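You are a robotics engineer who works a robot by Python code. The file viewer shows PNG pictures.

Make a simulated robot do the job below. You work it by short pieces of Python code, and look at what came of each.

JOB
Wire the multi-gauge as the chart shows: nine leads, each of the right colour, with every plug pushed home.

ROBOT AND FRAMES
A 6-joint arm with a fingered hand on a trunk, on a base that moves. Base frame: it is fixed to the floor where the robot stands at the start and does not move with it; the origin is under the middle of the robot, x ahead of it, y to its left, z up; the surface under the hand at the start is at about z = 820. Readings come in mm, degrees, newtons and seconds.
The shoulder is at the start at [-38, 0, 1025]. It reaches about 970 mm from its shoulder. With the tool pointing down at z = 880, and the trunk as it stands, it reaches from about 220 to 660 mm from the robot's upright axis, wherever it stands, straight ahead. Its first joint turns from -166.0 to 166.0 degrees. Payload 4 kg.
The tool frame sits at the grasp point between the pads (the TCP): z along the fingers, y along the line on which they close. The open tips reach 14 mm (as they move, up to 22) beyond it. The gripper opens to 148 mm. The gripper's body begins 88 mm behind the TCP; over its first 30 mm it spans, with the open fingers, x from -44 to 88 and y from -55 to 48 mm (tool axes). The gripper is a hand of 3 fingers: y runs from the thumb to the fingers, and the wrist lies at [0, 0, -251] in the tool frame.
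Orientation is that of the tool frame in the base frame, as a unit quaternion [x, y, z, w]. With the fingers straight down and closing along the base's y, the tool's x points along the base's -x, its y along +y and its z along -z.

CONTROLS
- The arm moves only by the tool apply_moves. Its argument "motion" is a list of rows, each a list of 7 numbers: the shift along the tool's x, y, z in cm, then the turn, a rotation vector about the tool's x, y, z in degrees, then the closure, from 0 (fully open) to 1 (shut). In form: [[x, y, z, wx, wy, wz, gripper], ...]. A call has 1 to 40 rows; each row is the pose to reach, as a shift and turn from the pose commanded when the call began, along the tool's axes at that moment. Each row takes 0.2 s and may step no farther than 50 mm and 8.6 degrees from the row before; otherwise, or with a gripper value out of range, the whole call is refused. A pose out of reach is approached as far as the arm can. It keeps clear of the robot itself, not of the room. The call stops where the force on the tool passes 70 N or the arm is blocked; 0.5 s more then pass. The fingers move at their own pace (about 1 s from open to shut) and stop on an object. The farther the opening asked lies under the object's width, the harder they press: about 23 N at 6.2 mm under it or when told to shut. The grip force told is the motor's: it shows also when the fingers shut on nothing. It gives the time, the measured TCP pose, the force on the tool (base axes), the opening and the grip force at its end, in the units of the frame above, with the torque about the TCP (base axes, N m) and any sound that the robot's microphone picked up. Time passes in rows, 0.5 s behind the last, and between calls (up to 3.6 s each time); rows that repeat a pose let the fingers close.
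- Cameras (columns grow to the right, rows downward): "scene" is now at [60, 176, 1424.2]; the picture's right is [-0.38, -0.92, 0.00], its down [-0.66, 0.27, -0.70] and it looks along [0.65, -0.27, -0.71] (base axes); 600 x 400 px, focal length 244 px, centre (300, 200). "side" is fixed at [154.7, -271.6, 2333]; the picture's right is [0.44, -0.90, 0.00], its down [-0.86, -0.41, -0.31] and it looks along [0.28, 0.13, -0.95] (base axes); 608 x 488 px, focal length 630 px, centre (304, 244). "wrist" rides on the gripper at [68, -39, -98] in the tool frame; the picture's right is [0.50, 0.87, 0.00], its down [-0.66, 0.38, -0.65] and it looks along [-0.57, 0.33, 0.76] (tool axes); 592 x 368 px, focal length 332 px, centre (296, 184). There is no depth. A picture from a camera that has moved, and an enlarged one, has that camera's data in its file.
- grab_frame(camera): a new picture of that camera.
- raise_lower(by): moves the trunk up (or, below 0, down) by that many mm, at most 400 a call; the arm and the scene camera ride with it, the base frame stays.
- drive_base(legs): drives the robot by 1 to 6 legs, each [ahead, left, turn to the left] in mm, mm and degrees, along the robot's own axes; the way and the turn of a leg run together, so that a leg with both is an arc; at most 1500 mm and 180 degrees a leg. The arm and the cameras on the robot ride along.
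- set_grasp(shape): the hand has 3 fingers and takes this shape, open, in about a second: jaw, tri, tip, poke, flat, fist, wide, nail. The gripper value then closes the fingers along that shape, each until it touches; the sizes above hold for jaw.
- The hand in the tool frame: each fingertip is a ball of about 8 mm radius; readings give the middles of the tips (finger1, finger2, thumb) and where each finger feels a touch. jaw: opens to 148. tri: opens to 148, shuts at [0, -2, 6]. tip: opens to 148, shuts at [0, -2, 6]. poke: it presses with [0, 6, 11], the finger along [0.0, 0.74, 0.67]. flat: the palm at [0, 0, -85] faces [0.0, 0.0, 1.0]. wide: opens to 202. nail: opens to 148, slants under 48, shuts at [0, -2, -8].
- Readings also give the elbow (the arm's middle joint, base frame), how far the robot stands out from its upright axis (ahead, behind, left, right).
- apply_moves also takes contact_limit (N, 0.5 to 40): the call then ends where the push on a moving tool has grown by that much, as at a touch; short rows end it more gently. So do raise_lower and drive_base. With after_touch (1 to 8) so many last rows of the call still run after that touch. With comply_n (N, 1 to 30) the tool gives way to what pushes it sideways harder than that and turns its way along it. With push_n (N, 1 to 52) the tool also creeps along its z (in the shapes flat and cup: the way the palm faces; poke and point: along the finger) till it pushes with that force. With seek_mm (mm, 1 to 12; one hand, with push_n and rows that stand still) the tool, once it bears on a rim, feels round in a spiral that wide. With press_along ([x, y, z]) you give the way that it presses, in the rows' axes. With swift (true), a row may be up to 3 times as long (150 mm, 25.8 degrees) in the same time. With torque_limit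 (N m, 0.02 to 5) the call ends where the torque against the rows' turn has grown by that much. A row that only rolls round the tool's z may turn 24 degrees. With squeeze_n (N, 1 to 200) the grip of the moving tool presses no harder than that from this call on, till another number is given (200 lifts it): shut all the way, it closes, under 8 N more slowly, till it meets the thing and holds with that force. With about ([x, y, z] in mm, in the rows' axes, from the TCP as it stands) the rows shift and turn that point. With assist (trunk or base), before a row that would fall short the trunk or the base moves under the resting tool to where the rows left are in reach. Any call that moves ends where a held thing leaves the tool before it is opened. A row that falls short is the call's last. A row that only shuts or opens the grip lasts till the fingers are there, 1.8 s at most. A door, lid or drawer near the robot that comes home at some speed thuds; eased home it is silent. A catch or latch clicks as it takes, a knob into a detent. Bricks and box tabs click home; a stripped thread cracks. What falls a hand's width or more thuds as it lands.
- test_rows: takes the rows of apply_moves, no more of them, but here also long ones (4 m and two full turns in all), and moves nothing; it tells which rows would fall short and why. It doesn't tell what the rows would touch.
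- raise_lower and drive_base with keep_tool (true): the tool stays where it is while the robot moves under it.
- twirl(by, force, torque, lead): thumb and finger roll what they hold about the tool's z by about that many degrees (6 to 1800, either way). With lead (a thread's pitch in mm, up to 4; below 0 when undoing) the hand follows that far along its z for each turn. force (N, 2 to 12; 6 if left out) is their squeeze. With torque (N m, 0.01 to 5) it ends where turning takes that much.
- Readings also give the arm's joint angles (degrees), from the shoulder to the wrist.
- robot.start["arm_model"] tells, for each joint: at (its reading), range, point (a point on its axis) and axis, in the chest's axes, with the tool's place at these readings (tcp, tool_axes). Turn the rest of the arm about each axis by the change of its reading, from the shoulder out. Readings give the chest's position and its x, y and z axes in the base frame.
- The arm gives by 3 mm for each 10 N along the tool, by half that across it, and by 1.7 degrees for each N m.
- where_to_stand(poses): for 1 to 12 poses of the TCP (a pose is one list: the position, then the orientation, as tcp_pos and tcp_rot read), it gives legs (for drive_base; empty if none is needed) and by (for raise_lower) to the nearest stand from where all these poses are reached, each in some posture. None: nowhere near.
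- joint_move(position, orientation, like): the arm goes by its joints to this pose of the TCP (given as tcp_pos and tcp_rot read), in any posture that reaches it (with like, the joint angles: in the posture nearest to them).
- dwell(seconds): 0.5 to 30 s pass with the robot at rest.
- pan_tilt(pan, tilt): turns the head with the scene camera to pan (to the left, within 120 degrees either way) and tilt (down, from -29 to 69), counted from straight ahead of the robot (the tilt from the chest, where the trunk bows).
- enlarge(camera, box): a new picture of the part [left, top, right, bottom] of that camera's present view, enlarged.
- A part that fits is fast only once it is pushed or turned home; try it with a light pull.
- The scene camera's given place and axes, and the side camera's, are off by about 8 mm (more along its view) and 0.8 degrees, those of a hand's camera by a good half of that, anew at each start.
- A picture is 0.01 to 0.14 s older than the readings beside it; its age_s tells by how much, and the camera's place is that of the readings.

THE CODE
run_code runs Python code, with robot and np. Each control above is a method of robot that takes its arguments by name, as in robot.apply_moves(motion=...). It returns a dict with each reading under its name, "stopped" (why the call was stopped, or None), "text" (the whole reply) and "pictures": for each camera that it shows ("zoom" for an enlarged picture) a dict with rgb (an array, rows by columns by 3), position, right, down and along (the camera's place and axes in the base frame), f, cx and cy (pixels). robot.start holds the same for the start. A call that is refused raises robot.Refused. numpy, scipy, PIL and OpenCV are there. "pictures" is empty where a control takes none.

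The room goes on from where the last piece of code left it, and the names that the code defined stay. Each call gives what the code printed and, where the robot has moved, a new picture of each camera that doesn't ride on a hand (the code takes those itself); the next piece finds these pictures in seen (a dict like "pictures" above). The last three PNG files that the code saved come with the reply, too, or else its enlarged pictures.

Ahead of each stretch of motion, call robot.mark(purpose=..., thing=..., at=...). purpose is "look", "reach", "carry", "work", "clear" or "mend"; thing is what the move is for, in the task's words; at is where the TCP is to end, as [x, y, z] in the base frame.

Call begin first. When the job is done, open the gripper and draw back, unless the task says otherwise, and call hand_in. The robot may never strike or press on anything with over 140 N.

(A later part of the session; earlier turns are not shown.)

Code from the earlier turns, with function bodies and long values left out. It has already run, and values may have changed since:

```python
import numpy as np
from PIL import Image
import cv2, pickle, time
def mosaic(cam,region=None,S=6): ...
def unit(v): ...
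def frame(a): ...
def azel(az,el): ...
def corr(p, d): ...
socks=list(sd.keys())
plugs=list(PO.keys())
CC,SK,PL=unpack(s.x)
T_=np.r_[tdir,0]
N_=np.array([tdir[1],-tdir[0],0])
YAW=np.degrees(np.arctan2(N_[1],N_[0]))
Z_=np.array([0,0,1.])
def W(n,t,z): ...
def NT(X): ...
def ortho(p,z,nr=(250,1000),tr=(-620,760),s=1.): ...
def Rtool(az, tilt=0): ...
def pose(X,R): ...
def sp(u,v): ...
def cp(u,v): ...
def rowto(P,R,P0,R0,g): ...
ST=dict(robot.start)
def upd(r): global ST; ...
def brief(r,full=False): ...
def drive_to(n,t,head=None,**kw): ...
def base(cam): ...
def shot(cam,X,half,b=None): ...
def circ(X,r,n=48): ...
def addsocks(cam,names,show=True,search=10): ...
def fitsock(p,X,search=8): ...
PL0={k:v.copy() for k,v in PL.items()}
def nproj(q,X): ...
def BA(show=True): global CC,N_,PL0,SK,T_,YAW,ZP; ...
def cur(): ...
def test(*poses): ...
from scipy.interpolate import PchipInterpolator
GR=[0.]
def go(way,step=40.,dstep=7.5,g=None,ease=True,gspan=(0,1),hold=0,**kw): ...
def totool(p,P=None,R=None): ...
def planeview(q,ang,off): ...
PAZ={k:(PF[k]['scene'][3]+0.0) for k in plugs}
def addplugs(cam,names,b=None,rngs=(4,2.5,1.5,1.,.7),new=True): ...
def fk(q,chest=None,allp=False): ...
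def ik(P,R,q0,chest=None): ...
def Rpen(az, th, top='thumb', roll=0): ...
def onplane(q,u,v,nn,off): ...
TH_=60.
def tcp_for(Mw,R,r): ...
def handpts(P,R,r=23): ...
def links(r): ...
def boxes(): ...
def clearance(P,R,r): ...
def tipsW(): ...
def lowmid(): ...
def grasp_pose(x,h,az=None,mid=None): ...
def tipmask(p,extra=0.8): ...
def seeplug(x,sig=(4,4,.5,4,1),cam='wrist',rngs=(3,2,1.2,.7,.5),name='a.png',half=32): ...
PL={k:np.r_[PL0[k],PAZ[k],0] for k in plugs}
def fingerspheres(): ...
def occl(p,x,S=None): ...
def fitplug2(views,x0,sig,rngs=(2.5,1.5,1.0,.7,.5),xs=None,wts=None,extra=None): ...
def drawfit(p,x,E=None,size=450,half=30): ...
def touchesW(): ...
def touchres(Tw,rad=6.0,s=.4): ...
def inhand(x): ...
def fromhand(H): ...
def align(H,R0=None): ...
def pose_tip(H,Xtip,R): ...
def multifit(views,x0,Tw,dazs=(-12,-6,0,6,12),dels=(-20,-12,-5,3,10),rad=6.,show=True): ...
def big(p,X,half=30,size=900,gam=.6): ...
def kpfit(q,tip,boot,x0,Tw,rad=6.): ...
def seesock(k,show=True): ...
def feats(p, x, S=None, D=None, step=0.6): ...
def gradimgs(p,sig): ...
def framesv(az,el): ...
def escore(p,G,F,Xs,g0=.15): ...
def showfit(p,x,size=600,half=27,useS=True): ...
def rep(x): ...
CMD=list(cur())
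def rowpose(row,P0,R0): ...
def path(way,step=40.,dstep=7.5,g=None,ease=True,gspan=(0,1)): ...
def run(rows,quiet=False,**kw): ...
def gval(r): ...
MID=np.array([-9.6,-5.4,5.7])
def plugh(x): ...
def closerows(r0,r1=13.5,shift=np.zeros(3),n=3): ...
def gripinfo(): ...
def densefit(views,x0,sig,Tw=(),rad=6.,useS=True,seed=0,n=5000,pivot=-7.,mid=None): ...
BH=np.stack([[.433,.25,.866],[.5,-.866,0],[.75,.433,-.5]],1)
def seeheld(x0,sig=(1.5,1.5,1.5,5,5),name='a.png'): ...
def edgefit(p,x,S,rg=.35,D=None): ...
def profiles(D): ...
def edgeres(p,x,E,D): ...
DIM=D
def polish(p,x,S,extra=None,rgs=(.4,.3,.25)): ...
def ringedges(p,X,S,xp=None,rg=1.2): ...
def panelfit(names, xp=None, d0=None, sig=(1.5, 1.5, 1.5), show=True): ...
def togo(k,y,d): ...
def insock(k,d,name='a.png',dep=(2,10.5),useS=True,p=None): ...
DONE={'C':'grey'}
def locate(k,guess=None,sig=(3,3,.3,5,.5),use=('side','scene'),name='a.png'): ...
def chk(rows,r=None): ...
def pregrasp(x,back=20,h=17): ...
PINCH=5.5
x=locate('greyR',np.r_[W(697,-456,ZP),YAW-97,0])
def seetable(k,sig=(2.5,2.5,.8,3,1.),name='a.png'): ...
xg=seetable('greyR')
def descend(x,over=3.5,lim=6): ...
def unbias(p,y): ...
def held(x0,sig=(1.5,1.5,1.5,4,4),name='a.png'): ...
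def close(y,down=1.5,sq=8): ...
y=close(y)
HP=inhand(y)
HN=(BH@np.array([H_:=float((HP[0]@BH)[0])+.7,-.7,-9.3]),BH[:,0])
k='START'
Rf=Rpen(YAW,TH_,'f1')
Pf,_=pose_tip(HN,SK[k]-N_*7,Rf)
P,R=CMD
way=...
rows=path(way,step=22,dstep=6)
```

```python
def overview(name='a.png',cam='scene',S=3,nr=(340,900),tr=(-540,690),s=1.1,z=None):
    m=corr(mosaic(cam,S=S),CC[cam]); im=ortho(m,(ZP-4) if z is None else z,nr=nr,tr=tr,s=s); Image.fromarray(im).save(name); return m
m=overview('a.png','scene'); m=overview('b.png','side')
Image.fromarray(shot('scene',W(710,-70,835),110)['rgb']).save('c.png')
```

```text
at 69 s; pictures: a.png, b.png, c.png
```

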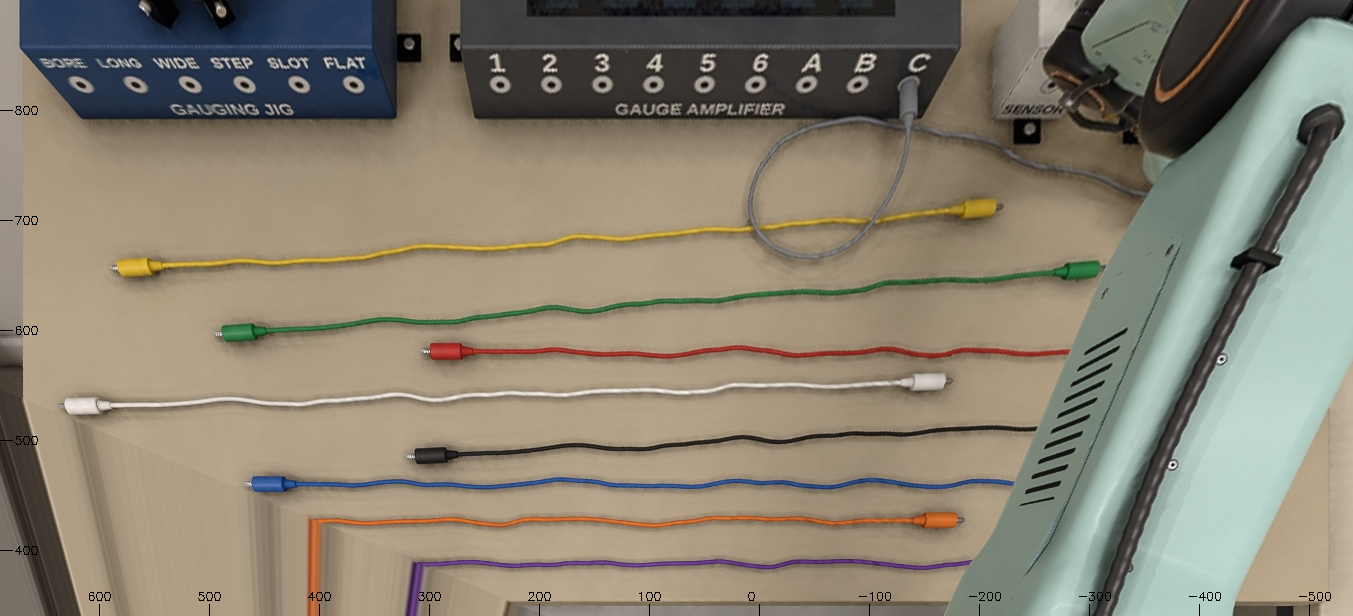

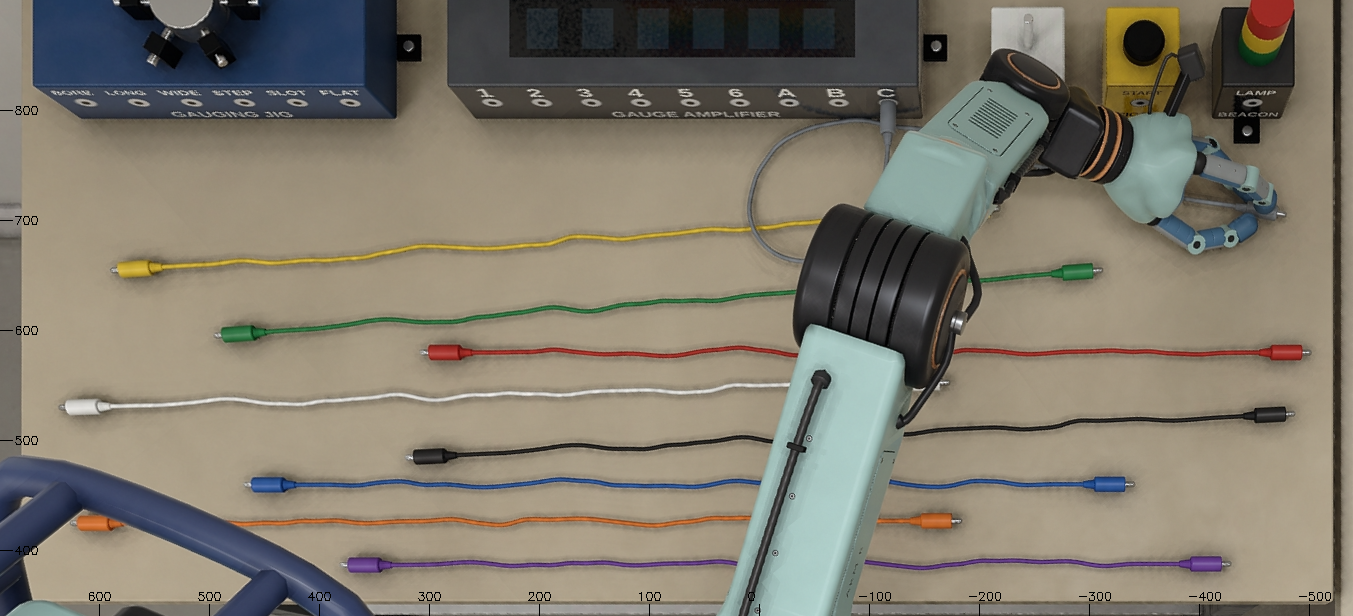

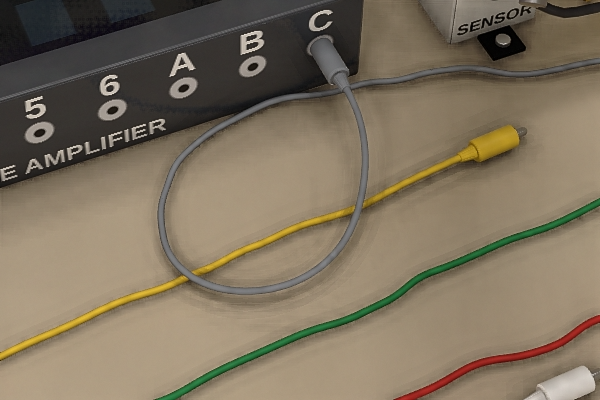

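```python
import shutil; print(shutil.which('gcc'), shutil.which('cc'))
ZT=ZP-7.5
def simcable(X,traj,ell=67.,mu=.4,fixed=None,mp=8.,settle=.8,dt=4e-4,snap=0):
    # X: nodes (n,t,height over table) mm from one plug's nose to the other's; the first and last two links are the plugs
    # traj: (times, nose positions, directions) of the plug at index 0; fixed: True if the other plug is in a socket
    X=np.array(X,float); n=len(X); L0=np.linalg.norm(np.diff(X,axis=0),axis=1); g=9810.
    lv=np.r_[L0[0]/2,(L0[1:]+L0[:-1])/2,L0[-1]/2]; m=lv.copy(); m[:3]*=mp*.5; m[-3:]*=mp*.5; rad=np.full(n,2.2); rad[:3]=7; rad[-3:]=7
    kb=np.full(n-2,ell**3*g)/lv[1:-1]; kb[0]*=4; kb[-1]*=4; ks=.35*m.min()/dt**2/2*.8
    V=np.zeros_like(X); T,Pn,A=traj; steps=int((T[-1]+settle)/dt); tt=np.arange(steps)*dt
    Pi=np.stack([np.interp(tt,T,Pn[:,j]) for j in range(3)],1); Ai=np.stack([np.interp(tt,T,A[:,j]) for j in range(3)],1); Ai/=np.linalg.norm(Ai,axis=1)[:,None]
    s3=np.r_[0,np.cumsum(L0[:2])]; Xf=X[-3:].copy(); nw=SK['1']@N_; out=[]
    bx=[(b[2],b[3]) for k,b in boxes().items() if 'top' not in k]
    for i in range(steps):
        E=np.diff(X,axis=0); l=np.sqrt((E*E).sum(1)); U=E/l[:,None]
        f=U*(ks*(l-L0)+ks*dt*1.0*((V[1:]-V[:-1])*U).sum(1))[:,None]
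        c=(U[1:]*U[:-1]).sum(1)[:,None]; f[:-1]-=kb[:,None]*(U[1:]-c*U[:-1])/l[:-1,None]; f[1:]-=kb[:,None]*(U[:-1]-c*U[1:])/l[1:,None]
        F=np.zeros_like(X); F[:-1]+=f; F[1:]-=f
        V+=dt*F/m[:,None]; V[:,2]-=g*dt; V*=1-dt*6
        pen=np.maximum(0,rad-(X[:,2]+V[:,2]*dt))/dt; V[:,2]+=pen; sp=np.sqrt(V[:,0]**2+V[:,1]**2)+1e-9; V[:,:2]*=np.maximum(0,1-mu*pen/sp)[:,None]
        if i%5==0:
            inb=np.zeros(n,bool)
            for a,b in bx: inb|=(X[:,1]>a-2)&(X[:,1]<b+2)
        V[:,0]-=np.where(inb&(X[:,0]<nw+3),np.maximum(0,X[:,0]+V[:,0]*dt-(nw-2.2))/dt*.2,0)
        V[:3]=(Pi[i]-np.outer(s3,Ai[i])-X[:3])/dt
        if fixed: V[-3:]=0
        X+=V*dt
        if snap and i%int(snap/dt)==0: out.append(X.copy())
    return X,out
def straight(kA,kB):
    A=NT(PL0[kA]); B=NT(PL0[kB]); u=unit(A-B); A=A+u*13.5; B=B-u*13.5; L=np.linalg.norm(A-B)+5
    s=np.r_[0,18.5,np.linspace(37,L-37,37),L-18.5,L]; X=A+np.outer(s/L,B-A); X[:,2]=2.2; X[:3,2]=7; X[-3:,2]=7
    X[3:-3,0]+=1.5*np.sin(s[3:-3]/25); return X
def trajof(rows,P0,R0,H,dt=.2):
    Ps=[(P0,R0)]+[rowpose(r,P0,R0) for r in rows]
    return np.arange(len(Ps))*dt,np.array([NT(P+R@(H[0]+H[1]*13.5))-[0,0,ZT] for P,R in Ps]),np.array([NT(R@H[1]) for P,R in Ps])
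def drawsim(bg,Xs,name,s=1.1,nr=(340,900),tr=(-540,690)):
    im=bg.copy(); cols=[(255,0,0),(0,160,0),(0,0,255),(255,0,255),(0,200,200),(255,128,0),(0,0,0),(255,255,255),(128,0,128)]
    for i,X in enumerate(Xs):
        cv2.polylines(im,[np.round(np.c_[(tr[1]-X[:,1])*s,(nr[1]-X[:,0])*s]).astype(np.int32)],False,cols[i%9],1,cv2.LINE_AA)
    Image.fromarray(im).save(name)
def simpletraj(pts,v=130.):
    # pts: (n,t,height,azimuth from +n) of the plug's nose
    p=np.array(pts,float); d=np.maximum(np.linalg.norm(np.diff(p[:,:3],axis=0),axis=1)/v,np.abs(np.diff(p[:,3]))/30); T=np.r_[0,np.cumsum(d+.01)]
    tt=np.linspace(0,T[-1],80); q=PchipInterpolator(T,p)(tt); return tt,q[:,:3],np.c_[np.cos(np.radians(q[:,3])),np.sin(np.radians(q[:,3])),0*tt]
BG=ortho(corr(mosaic('scene',S=2),CC['scene']),ZP-4,nr=(340,900),tr=(-540,690),s=1.1)
tr1=simpletraj([(738,358,7,91),(725,358,52,91),(718,310,74,80),(731,113,94,40),(751,-68,89,6),(769,-121,67,0),(792,-120,40,0)])
t=time.time(); R_=[]
for ell,mu in((50,.4),(67,.4),(85,.4),(67,.8),(85,.8)):
    X,_=simcable(straight('greyL','greyR'),tr1,ell,mu); R_.append(X); print(ell,mu,X[-1],X[:,0].min().round(),X[:,1].max().round(),X[5:20:2,2].round())
print(time.time()-t); drawsim(BG,R_,'a.png')
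```

```text
None None
50 0.4 [ 737.03 -429.42    7.  ] 679.0 57.0 [14.  3.  2.  2.  2.  2.  2.  2.]
67 0.4 [ 737.13 -430.18    7.  ] 668.0 45.0 [20.  8.  3.  2.  2.  2.  2.  2.]
85 0.4 [ 738.58 -439.21    7.  ] 664.0 33.0 [24. 12.  4.  2.  2.  2.  2.  2.]
67 0.8 [ 737.4  -432.18    7.  ] 673.0 54.0 [20.  8.  3.  2.  2.  2.  2.  2.]
85 0.8 [ 737.01 -432.41    7.  ] 665.0 44.0 [24. 12.  5.  2.  2.  2.  2.  2.]
12.251310586929321
at 69 s; pictures: a.png
```

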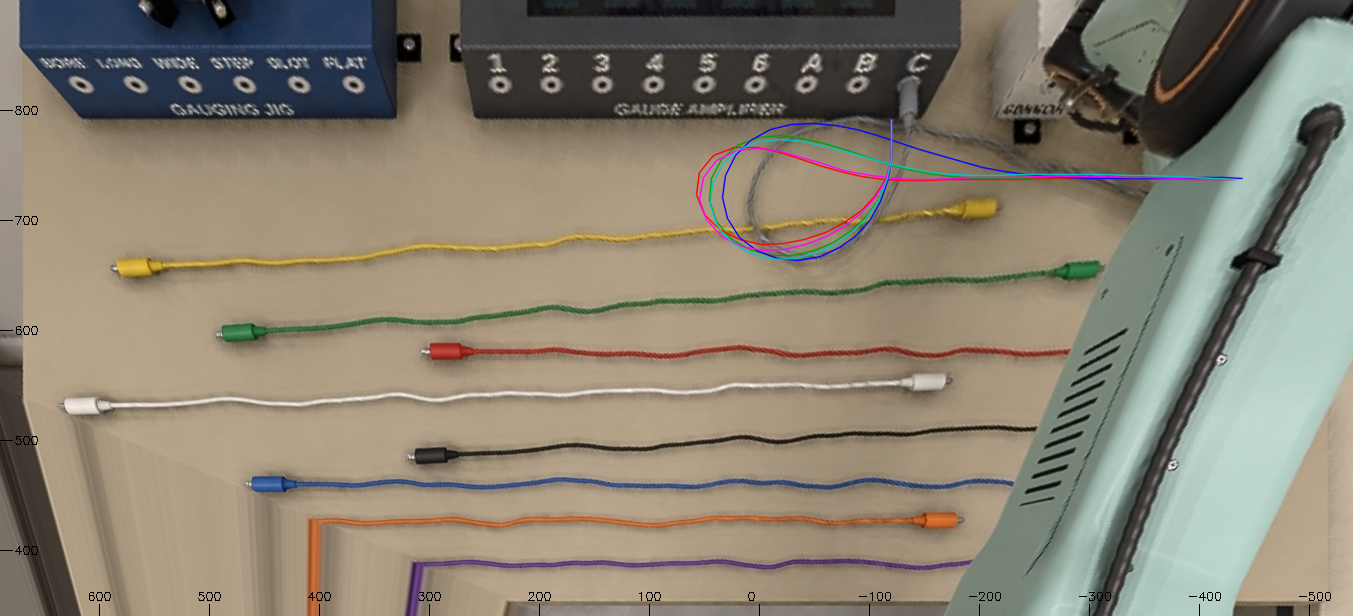

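```python
R_=[]
for ell,mu,mp in((100,.4,8),(100,.4,4),(120,.4,8),(120,.7,5),(85,.25,5),(140,.6,8)):
    X,_=simcable(straight('greyL','greyR'),tr1,ell,mu,mp=mp,dt=3e-4); R_.append(X); print(ell,mu,mp,X[-1],X[:,0].min().round(),X[:,1].max().round(),X[5:20:2,2].round())
drawsim(BG,R_,'a.png')
```

```text
100 0.4 8 [ 743.32 -463.68    7.  ] 663.0 17.0 [28. 17.  7.  3.  2.  2.  2.  2.]
100 0.4 4 [ 742.67 -478.72    8.45] 664.0 11.0 [28. 17.  7.  3.  2.  2.  2.  2.]
120 0.4 8 [ 723.5  -503.55    7.4 ] 643.0 -16.0 [35. 27. 16.  6.  2.  2.  2.  2.]
120 0.7 5 [ 745.2  -458.34    8.37] 656.0 20.0 [31. 21. 12.  5.  2.  2.  2.  2.]
85 0.25 5 [ 744.01 -479.21    7.07] 667.0 11.0 [25. 13.  5.  2.  2.  2.  2.  2.]
140 0.6 8 [ 728.85 -491.03    7.89] 632.0 -19.0 [38. 33. 23. 12.  4.  2.  2.  2.]
at 69 s; pictures: a.png
```

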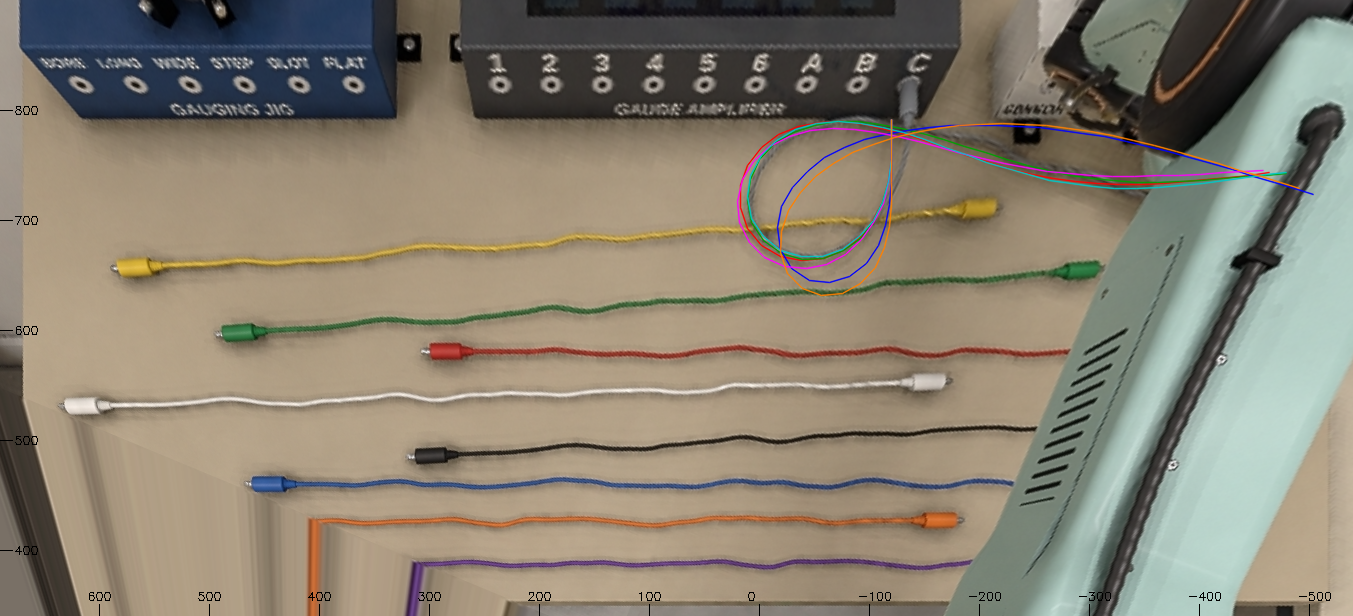

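```python
CP=dict(ell=105,mu=.4,mp=6,dt=3e-4)
Xg,_=simcable(straight('greyL','greyR'),tr1,**CP); Xg=Xg[::-1]
Xg,_=simcable(Xg,simpletraj([(*Xg[0,:2],7,-90),(707,-470,7,-99)]),fixed=True,**CP)
R_=[Xg]
for pts in ([(707,-470,7,-99),(695,-458,57,-87),(722,-390,65,-35),(762,-346,48,-3),(792,-345,40,0)],
            [(707,-470,7,-99),(715,-440,30,-92),(735,-300,35,-70),(750,-280,38,-25),(765,-335,40,-3),(792,-345,40,0)],
            [(707,-470,7,-99),(650,-470,30,-80),(640,-450,60,-30),(700,-380,70,0),(765,-345,45,0),(792,-345,40,0)]):
    X,_=simcable(Xg,simpletraj(pts),fixed=True,**CP); R_.append(X); print(X[3:16].round())
drawsim(BG,R_,'a.png')
```

```text
[[ 735. -341.   37.]
 [ 718. -334.   32.]
 [ 703. -322.   26.]
 [ 692. -306.   19.]
 [ 686. -288.   13.]
 [ 685. -269.    8.]
 [ 688. -250.    5.]
 [ 694. -231.    3.]
 [ 704. -213.    2.]
 [ 715. -197.    2.]
 [ 727. -181.    2.]
 [ 739. -165.    2.]
 [ 752. -150.    2.]]
[[ 736. -338.   37.]
 [ 722. -325.   31.]
 [ 712. -309.   25.]
 [ 705. -291.   19.]
 [ 702. -272.   14.]
 [ 702. -253.    9.]
 [ 704. -233.    6.]
 [ 708. -213.    4.]
 [ 712. -194.    3.]
 [ 717. -175.    2.]
 [ 723. -156.    2.]
 [ 729. -136.    2.]
 [ 734. -117.    2.]]
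[[ 735. -343.   37.]
 [ 716. -340.   33.]
 [ 698. -333.   28.]
 [ 682. -323.   22.]
 [ 668. -309.   16.]
 [ 659. -293.   11.]
 [ 653. -274.    7.]
 [ 652. -254.    4.]
 [ 655. -235.    3.]
 [ 662. -216.    2.]
 [ 672. -199.    2.]
 [ 685. -184.    2.]
 [ 699. -169.    2.]]
at 69 s; pictures: a.png
```

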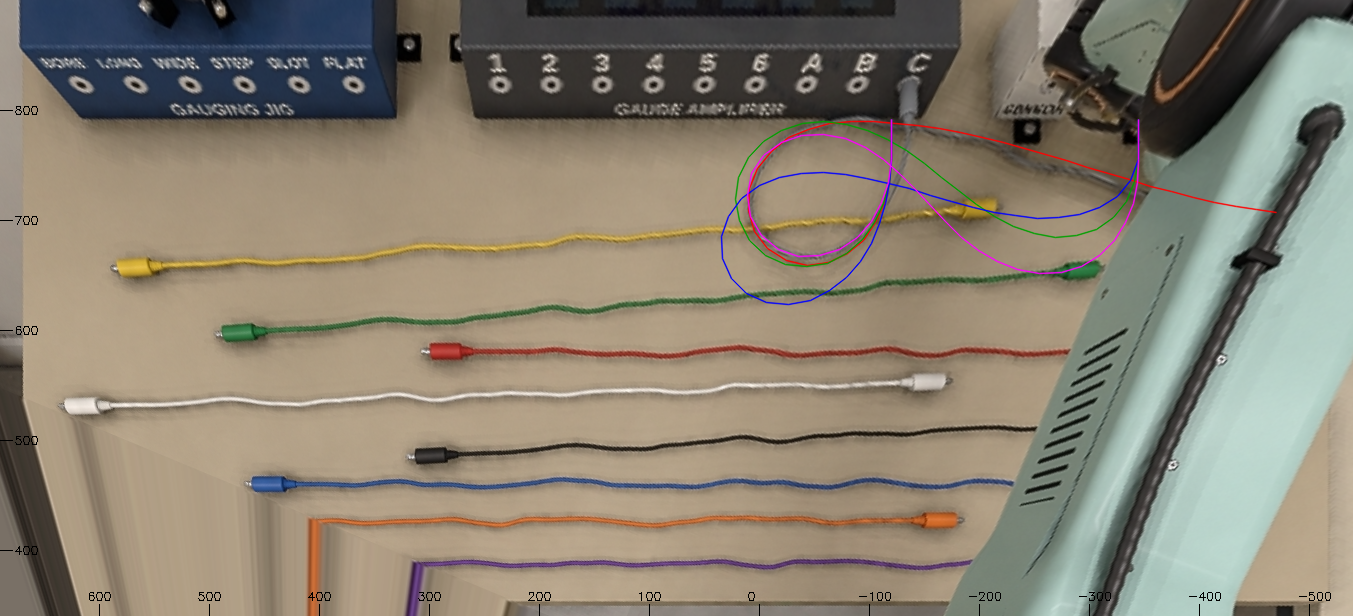

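```python
def links(r):
    out=[]
    for a,dip in((30,(42.5,-12.7)),(150,(42.5,-12.7)),(-90,(35.5,-16))):
        e=azel(a,0); k=r-25
        J=[e*r+[0,0,6],e*(dip[0]+.75*k)+[0,0,dip[1]-.25*k],e*(54.5+.35*k)+[0,0,-44-.25*k],e*33+[0,0,-97]]
        J[0]=J[0]+unit(J[1]-J[0])*3
        for (p,q),rad in zip(zip(J,J[1:]),(10,10,11.5)):
            out+=[np.r_[p+(q-p)*f,rad] for f in np.linspace(0,1,7)]
    out+=[np.r_[79,-42,-112,19],np.r_[0,0,-118,44],np.r_[0,0,-251,52]]
    return np.array(out)
def clearance(P,R,r,skip=()):
    L=links(r); X=np.array([NT(P+R@l[:3]) for l in L]); o={}
    for k,(a,b,c,d,z) in boxes().items():
        dd=np.sqrt(np.maximum(0,np.maximum(a-X[:,0],X[:,0]-b))**2+np.maximum(0,np.maximum(c-X[:,1],X[:,1]-d))**2+np.maximum(0,X[:,2]-z)**2)-L[:,3]
        if dd.min()<15: o[k]=(round(dd.min(),1),int(dd.argmin()))
    for k in DONE:
        if k in skip: continue
        Q=np.array([np.r_[NT(SK[k])-[s,0,0],rr] for s,rr in((5,7),(12,7),(20,7),(26,7),(32,4),(37,3.2))]); dd=(np.linalg.norm(X[:,None]-Q[None,:,:3],axis=2)-Q[:,3]).min(1)-L[:,3]
        if dd.min()<15: o['plug'+k]=(round(dd.min(),1),int(dd.argmin()))
    o['table']=(round((X[:,2]-L[:,3]).min()-ZT,1),int((X[:,2]-L[:,3]).argmin()))
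    return o
def chk(rows,r=None,skip=()):
    worst={}
    for i,row in enumerate(rows):
        P,R=rowpose(row,*CMD); rr=8+74.1*(1-row[6]) if r is None else r
        for k,v in clearance(P,R,max(rr,11),skip).items():
            if k not in worst or v[0]<worst[k][0]: worst[k]=(float(v[0]),v[1],i)
    print(len(rows),'rows; clearance',worst,'|',robot.test_rows(motion=rows)['text'].split('\n')[0][:300])
PL['greyR']=y.copy(); PL['greyR'][2]=ZP; PL['greyR'][4]=0
for k in plugs:
    if k[:4]!='grey': PL[k]=np.r_[PL0[k],PAZ[k],0]
x=locate('yellowR',use=('scene',))
for da in(0,10,16,22): print(da,clearance(*grasp_pose(x,1.3,az=x[3]+da,mid=MID),21.5))
# the rest of the job, offline
def ends(X): return X[0,:2].round(),X[-1,:2].round()
def carrysim(X,k,mid=(),fixed=False,h=60):
    a0=np.degrees(np.arctan2(*(X[0]-X[2])[[1,0]])); t=SK[k]@T_; n=SK[k]@N_
    pts=[(*X[0,:2],7,a0),(*X[0,:2],25,a0)]+list(mid)+[(n-35,t,h-10,0),(n,t,40,0)]
    return simcable(X,simpletraj(pts),fixed=fixed,**CP)[0]
Y=carrysim(straight('yellowR','yellowL'),'2',[(620,-190,35,-70),(610,0,75,-35),(700,170,70,-5)]); print(ends(Y))
Y2=carrysim(Y[::-1],'STEP',[(690,520,60,50)],True)
G=carrysim(straight('greenL','greenR'),'WIDE',[(680,495,60,45)]); print(ends(G))
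G2=carrysim(G[::-1],'6',[(620,-120,70,-55),(690,0,75,-10)],True)
drawsim(BG,[Y,Y2,G,G2],'b.png')
```

```text
scene yellowR c [ 708.25 -196.42  828.67] az -86.3 el -0.0 tip [ 709.75 -219.28  828.65] 0.62
0 {'plugC': (np.float64(-0.2), 58), 'table': (np.float64(-1.0), 21)}
10 {'plugC': (np.float64(9.4), 57), 'table': (np.float64(-1.0), 21)}
16 {'table': (np.float64(-1.0), 21)}
22 {'table': (np.float64(-1.0), 21)}
(array([792., 187.]), array([649., 585.]))
(array([792., 498.]), array([ 649., -211.]))
at 69 s; pictures: a.png, b.png
```

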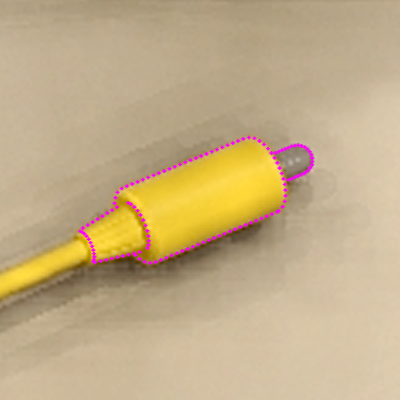

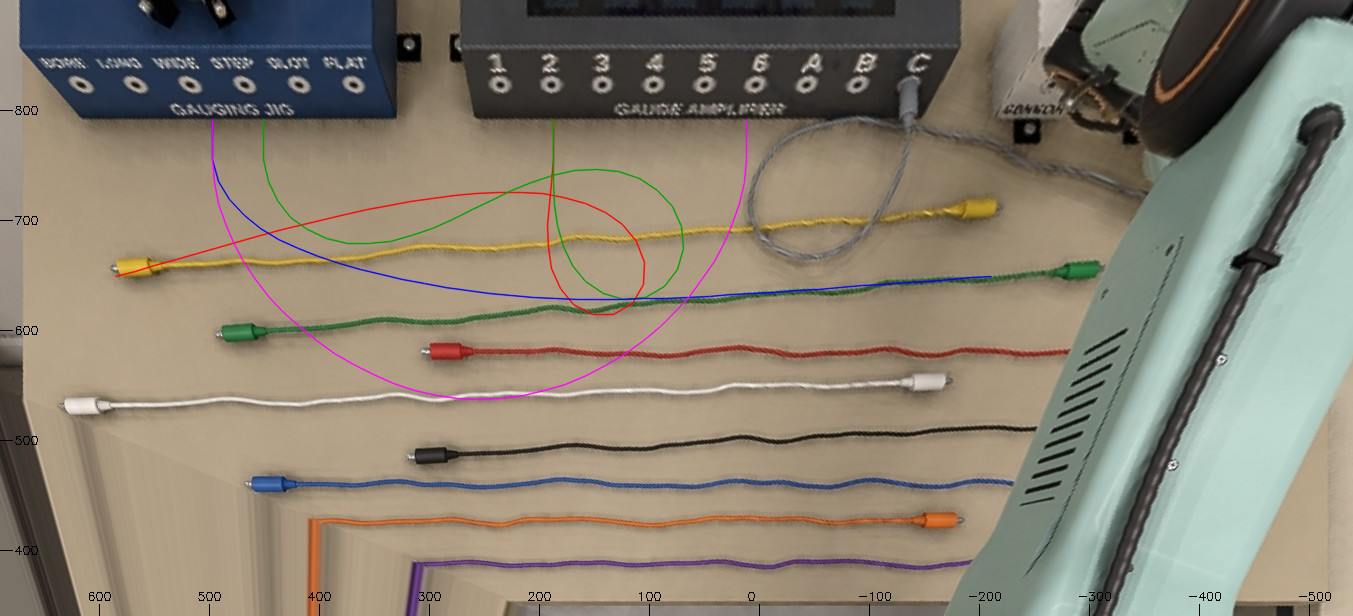

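```python
def pregrasp(x,back=20,h=17,da=0):
    P,R=grasp_pose(x,h,az=x[3]+da,mid=MID); return P-azel(x[3]+da,0)*back,R
P,R=CMD; DA=12; Pp,Rp=pregrasp(x,back=14,h=18,da=DA)
robot.mark(purpose='reach',thing='yellow lead, right plug',at=list(map(float,grasp_pose(x,0,mid=MID)[0])))
rows0=[rowto(P+Z_*2.5,R,P,R,gval(17)),rowto(P+Z_*8,R,P,R,gval(21.5))]
CMD0=list(CMD); CMD[:]=rowpose(rows0[-1],P,R); GR[0]=gval(21.5)
way=[(P+W(-8,25,45),Rpen(YAW-94,TH_,'f1')),(W(690,-230,900),Rpen(x[3]+DA-4,TH_,'f1')),(Pp+Z_*22+W(-3,3,0),Rp),(Pp,Rp)]
rows1=path(way,step=35); rows=rows0+[rowto(*rowpose(r_,*CMD),P,R,r_[6]) for r_ in rows1]; CMD[:]=CMD0
chk(rows); r=run(rows)
xg=seetable('yellowR'); Image.fromarray(shot('scene',W(710,-120,835),90)['rgb']).save('b.png')
```

```text
14 rows; clearance {'TEMPtop': (12.6, 65, 0), 'table': (-2.8, 27, 0), 'plugC': (6.6, 56, 13)} | every row is in reach
t 72.5 ntz [ 704.34 -177.21  860.  ] err [ 0.14 -1.73  0.94] [-0.03 -0.15 -0.31] F [0.01 0.41 1.9 ] gap 26.2 gf 0.0 stop  
 table yellowR c [ 708.29 -196.42  829.23] az -85.4 el 0.9 tip [ 710.12 -219.25  829.58] moved [0.04 0.   0.57] 0.8 sc 85.1 res 0.039 214
at 72 s; pictures: scene, side, a.png, b.png
```

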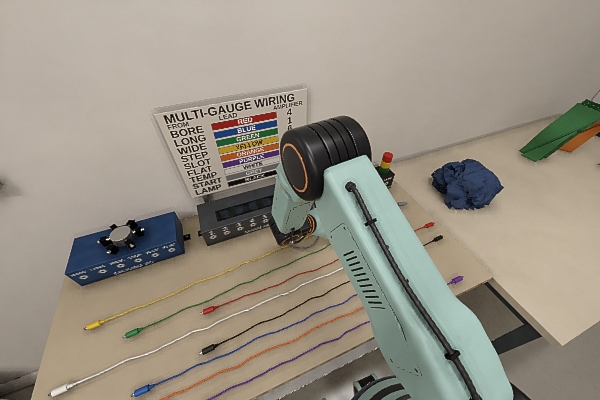

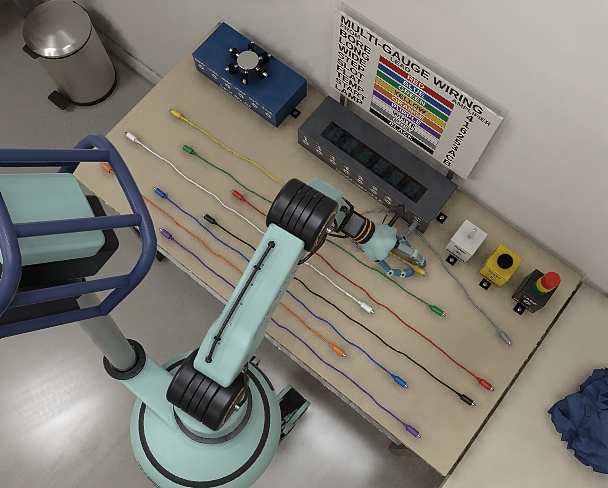

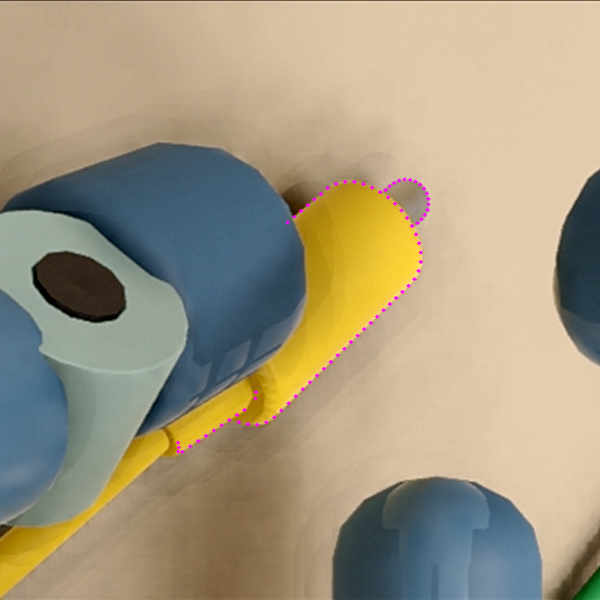

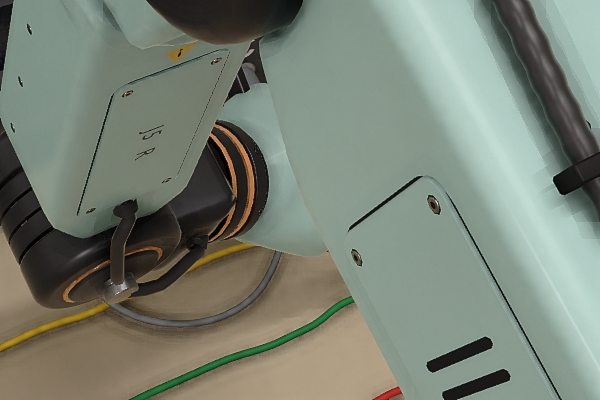

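```python
def seetable(k,sig=(2.5,2.5,.8,3,1.),name='a.png'):
    x0=PL[k]; pw=shot('wrist',x0[:3],32); xs,sc,q=densefit([pw],x0,sig,pivot=0)
    y,m,n,sdv=polish(pw,xs,fingerspheres(),extra=lambda v:np.r_[(v[2]-x0[2]-.9)/1.5,(v[4]-x0[4])/sig[4]])
    if name: Image.fromarray(showfit(pw,y,500,32)).save(name)
    y=unbias(pw,y); print(' table',k,rep(y),'moved',NT(y[:3]-x0[:3]),round(y[3]-x0[3],1),'sc',sc,'res',m,n)
    return y
def descend(x,over=3.,lim=6,da=0,name='a.png'):
    R=Rpen(x[3]+da,TH_,'f1'); Mw=x[:3]-azel(*x[3:])*(DIM['L']/2-PINCH); Mw[2]+=1.3
    P=Mw-R@MID; P=CMD[0]+(P-cur()[0]); a=azel(x[3]+da,0)
    rows=path([(P+Z_*9-a*3,R),(P+Z_*3,R),(P-Z_*over,R)],step=5,dstep=3,ease=False)
    r=run(rows,contact_limit=lim); gripinfo()
    pw=shot('wrist',x[:3],28); xs,sc,q=densefit([pw],x,[1.5,1.5,1.5,3,1.5],pivot=0); y,m,n,sdv=polish(pw,xs,fingerspheres())
    if name: Image.fromarray(showfit(pw,y,500,30)).save(name)
    y=unbias(pw,y); H=inhand(y); print(' at table',rep(y),'sc',sc,m,n,'in hand',H[0]@BH,np.degrees(H[1]@BH)[1:])
    return y
def close(y,down=1.,sq=8,name='b.png'):
    P,R=cur(); H=inhand(y); h=(H[0]-H[1]*(DIM['L']/2-PINCH))@BH; t=np.array(ST['fingertips'])@BH; a=R@BH[:,0]; e1=R@BH[:,1]
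    lat=h[1]-(t[1,1]+t[2,1])/2; fw=h[0]-(t[1,0]+t[2,0])/2+.8; print(' above axis',(t[1:,2]-h[2]).round(1),'shift',round(lat,1),round(fw,1))
    r0=float(np.mean([np.hypot(*v[:2]) for v in ST['fingertips'][1:]]))
    r=run(closerows(r0,shift=e1*np.clip(lat,-3,3)+a*np.clip(fw,-3,3)-Z_*down),squeeze_n=sq); gripinfo()
    return held(y.copy(),sig=(1.5,1.5,1.5,7,3),name=name)
xg=unbias(corr(base('wrist'),CC['wrist']),xg)
y=descend(xg,da=DA)
```

```text
t 74.5 ntz [ 707.36 -187.8   841.7 ] err [0.05 0.52 0.  ] [ 0.62 -0.67  0.33] F [-1.06  1.5   2.7 ] gap 26.4 gf 0.1 stop stopped in row 6: the force on the tool changed by as much as was aske 
 tips(fw,left,up) [[16.1, 0.6, 15.4], [-0.2, -18.1, -11.6], [-0.0, 18.7, -12.0]] sep 36.8 touch [] gf 0.1
 at table c [ 709.68 -197.29  828.84] az -90.6 el 0.7 tip [ 709.44 -220.19  829.11] sc 114.3 0.034 260 in hand [  9.84  -0.73 -12.78] [-17.21   1.32]
at 74 s; pictures: scene, side, a.png
```

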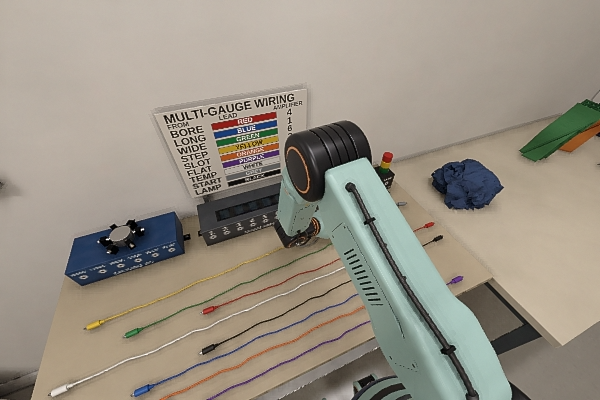

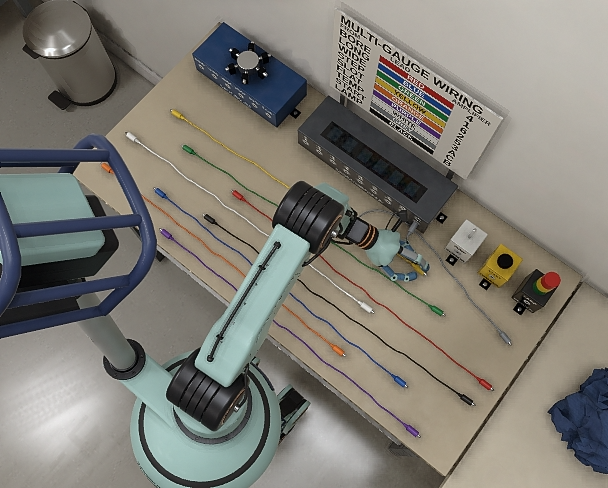

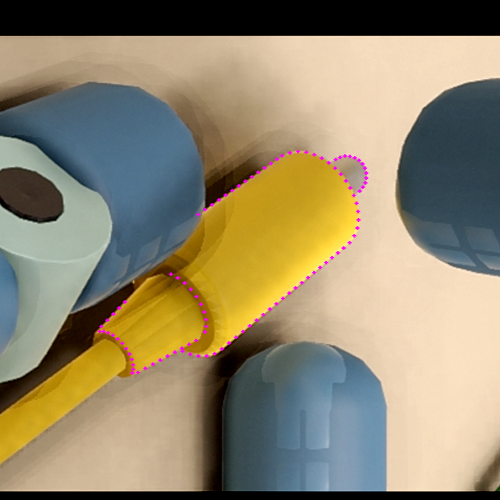

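```python
PINCH=7.5; y=close(y,down=1.5); PINCH=5.5
```

```text
above axis [1.4 0.9] shift 0.8 5.0
t 75.8 ntz [ 709.49 -190.39  836.9 ] err [ 1.11 -1.23 -0.02] [ 0.35 -0.44  0.09] F [0.26 2.01 5.2 ] gap 18.3 gf 7.7 stop  
 tips(fw,left,up) [[4.6, 0.0, 3.4], [1.2, -12.5, -5.8], [-0.3, 12.3, -8.2]] sep 24.8 touch [[7.2, -0.9, -2.0], [1.7, -7.7, -7.4], [0.9, 8.2, -9.8]] gf 7.7
 plug c [ 708.18 -198.66  828.05] az -81.3 el 0.7 tip [ 711.63 -221.29  828.34] sc 72.8 res 0.033 166 in hand [ 7.57 -3.7  -8.79] [-7.98  0.99]
at 76 s; pictures: scene, side, b.png
```

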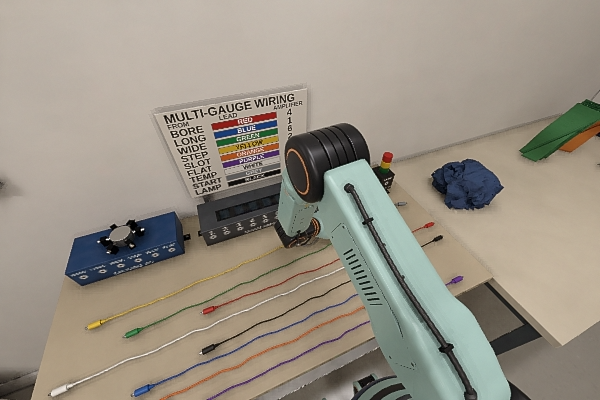

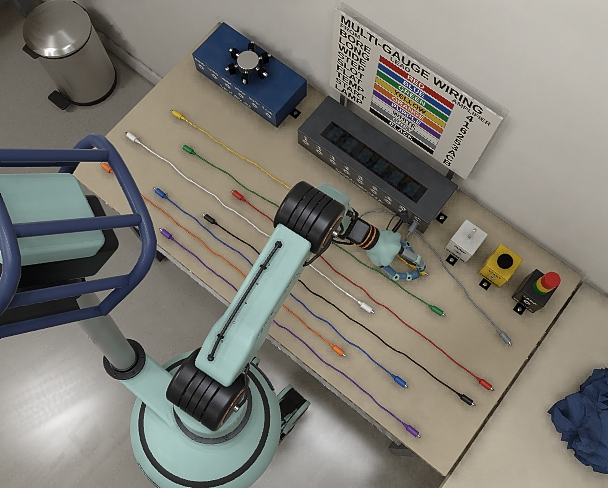

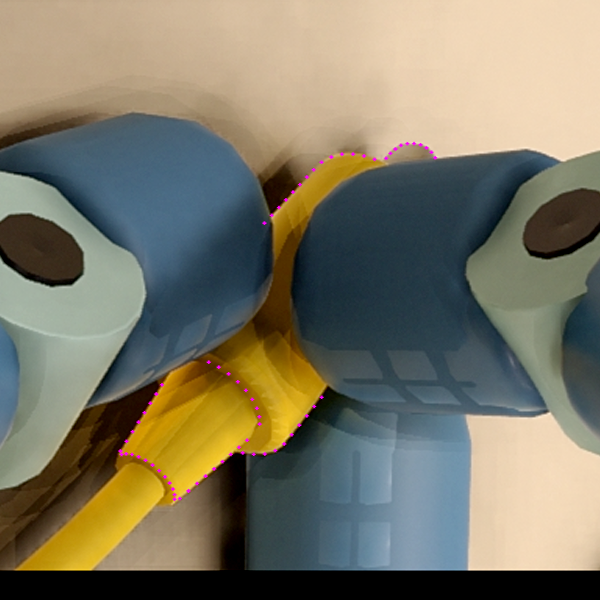

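```python
HP=inhand(y)
def nominal(HP):
    h=HP[0]@BH; return (BH@np.array([h[0]+.5,h[1]*.5-.3,-9.3]),unit(HP[1]*.5+BH[:,0]*.5))
def tcpway(pts,H):
    out=[]
    for n,t,h,az in pts:
        R=Rpen(YAW+az,TH_,'f1'); out.append((W(n,t,ZT+h)-R@(H[0]+H[1]*13.5),R))
    return out
def carryrows(k,mid,H,stand=7,step=26,lift=16):
    P,R=CMD; Rf=align(H); Pf,_=pose_tip(H,SK[k]-N_*stand,Rf)
    way=[(P+Z_*lift,R)]+tcpway(mid,H)+[(Pf+W(-10,0,9),Rf),(Pf,Rf)]
    return path(way,step=step,dstep=6)
HN=nominal(HP)
rows=carryrows('2',[(655,-222,36,-72),(585,-190,45,-62),(590,-40,70,-35),(690,135,80,-10),(745,182,62,0)],HN); chk(rows)
X,sn=simcable(straight('yellowR','yellowL'),trajof(rows,*CMD,HP),snap=.8,**CP); drawsim(BG,sn+[X],'a.png'); print(ends(X))
```

```text
26 rows; clearance {'plugC': (11.7, 57, 0), 'table': (5.5, 27, 0)} | would fall short: row 13 (row 13: joint 3 at its end (1 is at the shoulder); short by 16.0 mm and 3.0 degrees; another posture of the arm reaches the last pose; with assist the robot looks for a place from which the rows are in reach)
(array([775., 185.]), array([649., 566.]))
at 76 s; pictures: scene, side, a.png
```

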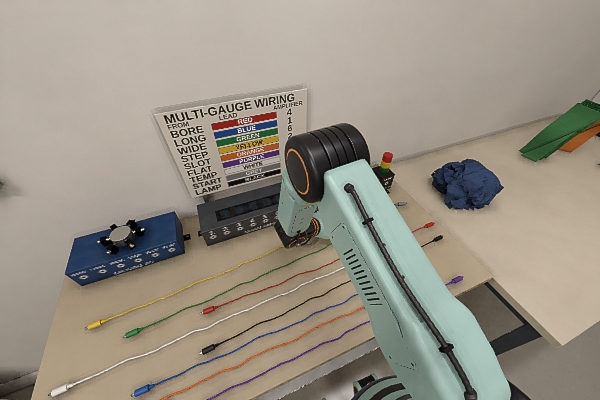

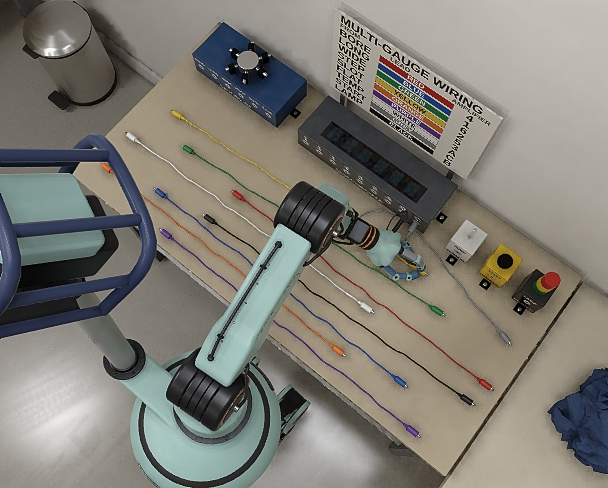

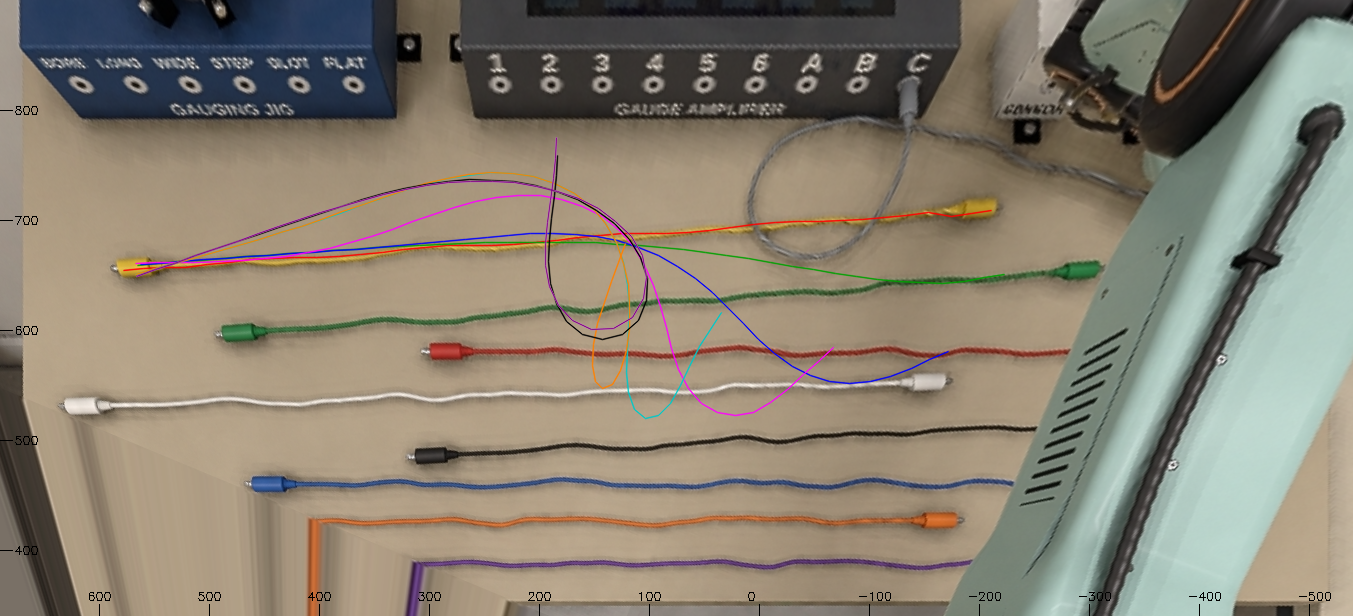

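```python
def lowdraw(sn,name='a.png',s=1.1,nr=(340,900),tr=(-540,690),bg=None):
    im=(BG if bg is None else bg).copy(); cols=[(255,0,0),(0,160,0),(0,0,255),(255,0,255),(0,200,200),(255,128,0),(0,0,0),(255,255,255),(128,0,128)]
    for i,X in enumerate(sn):
        U=np.round(np.c_[(tr[1]-X[:,1])*s,(nr[1]-X[:,0])*s]).astype(np.int32)
        for j in range(len(X)-1): cv2.line(im,tuple(map(int,U[j])),tuple(map(int,U[j+1])),cols[i%9],2 if X[j:j+2,2].max()<8 else 1,cv2.LINE_AA)
    Image.fromarray(im).save(name)
rows=carryrows('2',[(690,-218,45,-72),(660,-185,80,-62),(660,-50,105,-38),(710,125,100,-12),(750,182,66,0)],HN); chk(rows)
X,sn=simcable(straight('yellowR','yellowL'),trajof(rows,*CMD,HP),snap=.7,**CP); lowdraw(sn[:7]+[X]); print(ends(X))
```

```text
23 rows; clearance {'plugC': (11.7, 57, 0), 'table': (5.4, 27, 0)} | every row is in reach
(array([775., 185.]), array([659., 578.]))
at 76 s; pictures: scene, side, a.png
```

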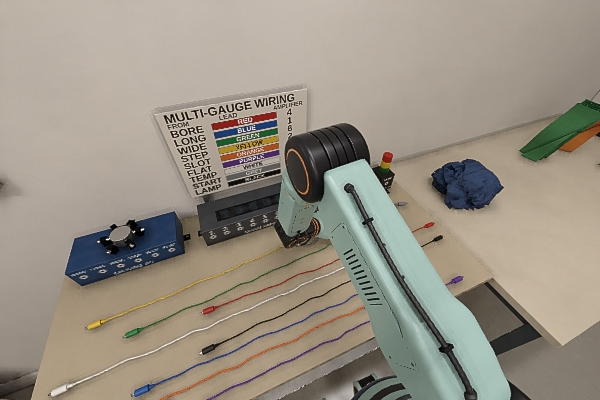

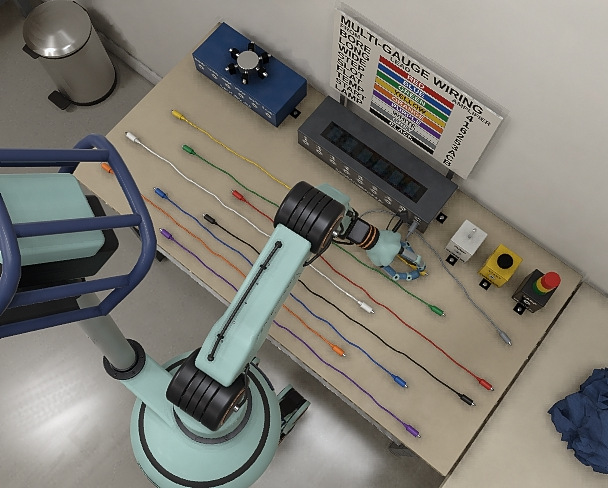

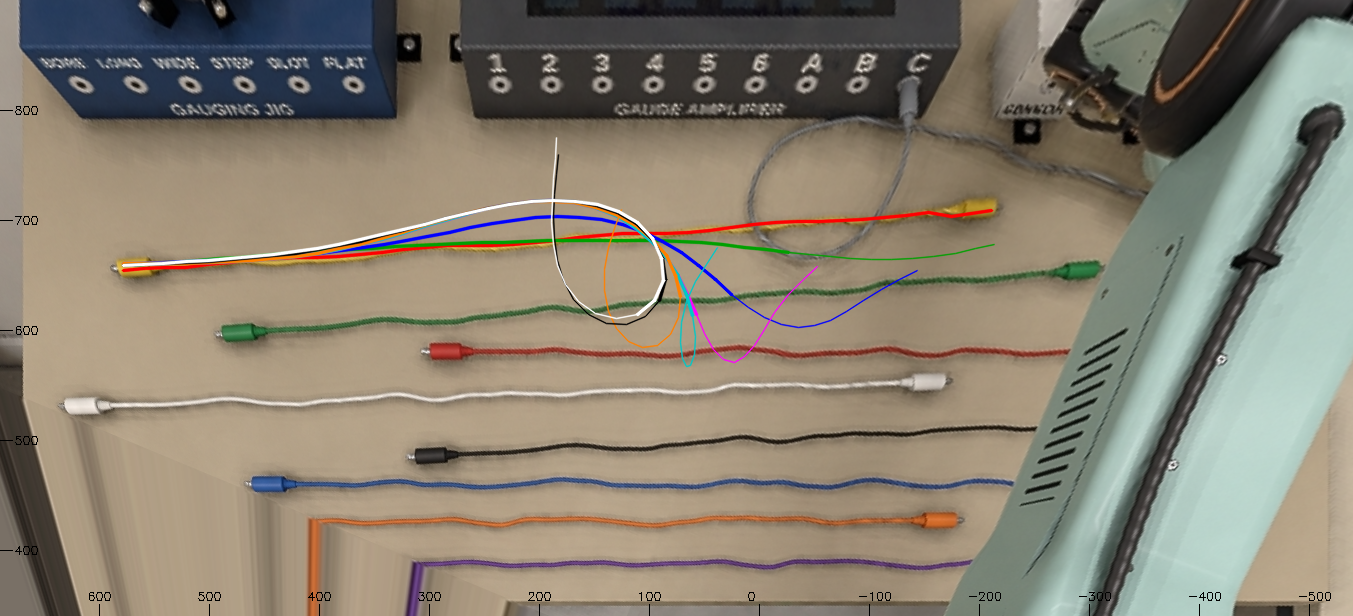

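```python
k='2'
robot.mark(purpose='carry',thing='yellow lead, right plug to amplifier 2',at=list(map(float,rowpose(rows[-1],*CMD)[0])))
r=run(rows,squeeze_n=7); gripinfo()
def neigh(k):
    i=socks.index(k); c=[k]
    for j in(i-1,i+1):
        if 0<=j<18 and socks[j] not in DONE and abs((SK[socks[j]]-SK[k])@T_)<50: c.append(socks[j])
    return c
def aim(k,H,sig=(1.5,1.5,1.5,4,4),name='a.png'):
    y=held(fromhand(H),sig,name); d=panelfit(neigh(k),y); v=togo(k,y,d); return y,d,v
y,d,v=aim(k,HN,(2,2,2,6,5)); Image.fromarray(base('wrist')['rgb']).save('w.png')
```

```text
t 80.7 ntz [753.2  187.82 870.8 ] err [-0.64 -0.84 -0.52] [ 0.17 -0.37 -0.09] F [-0.39 -0.09 -0.5 ] gap 14.0 gf 6.5 stop  
 tips(fw,left,up) [[4.6, 0.0, 3.4], [2.2, -12.8, -5.3], [0.9, 12.3, -8.3]] sep 25.0 touch [[4.2, -0.7, -3.8], [2.2, -7.7, -7.1], [0.4, 6.7, -8.8]] gf 6.5
 plug c [761.88 187.67 862.2 ] az -1.1 el 0.8 tip [784.78 187.23 862.51] sc 65.4 res 0.055 173 in hand [ 8.67 -0.76 -8.58] [-5.01  0.91]
 panel shift [-1.    0.8   0.84] sd [0.1  0.05 0.09] {'2': [(86, 90, 0.01), (74, 81, 0.01)], '1': [(85, 90, 0.01), (89, 90, 0.04)], '3': [(0, 0, None), (0, 0, None)]}
 to go [6.09 0.64 0.29]
at 81 s; pictures: scene, side, a.png, w.png
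```

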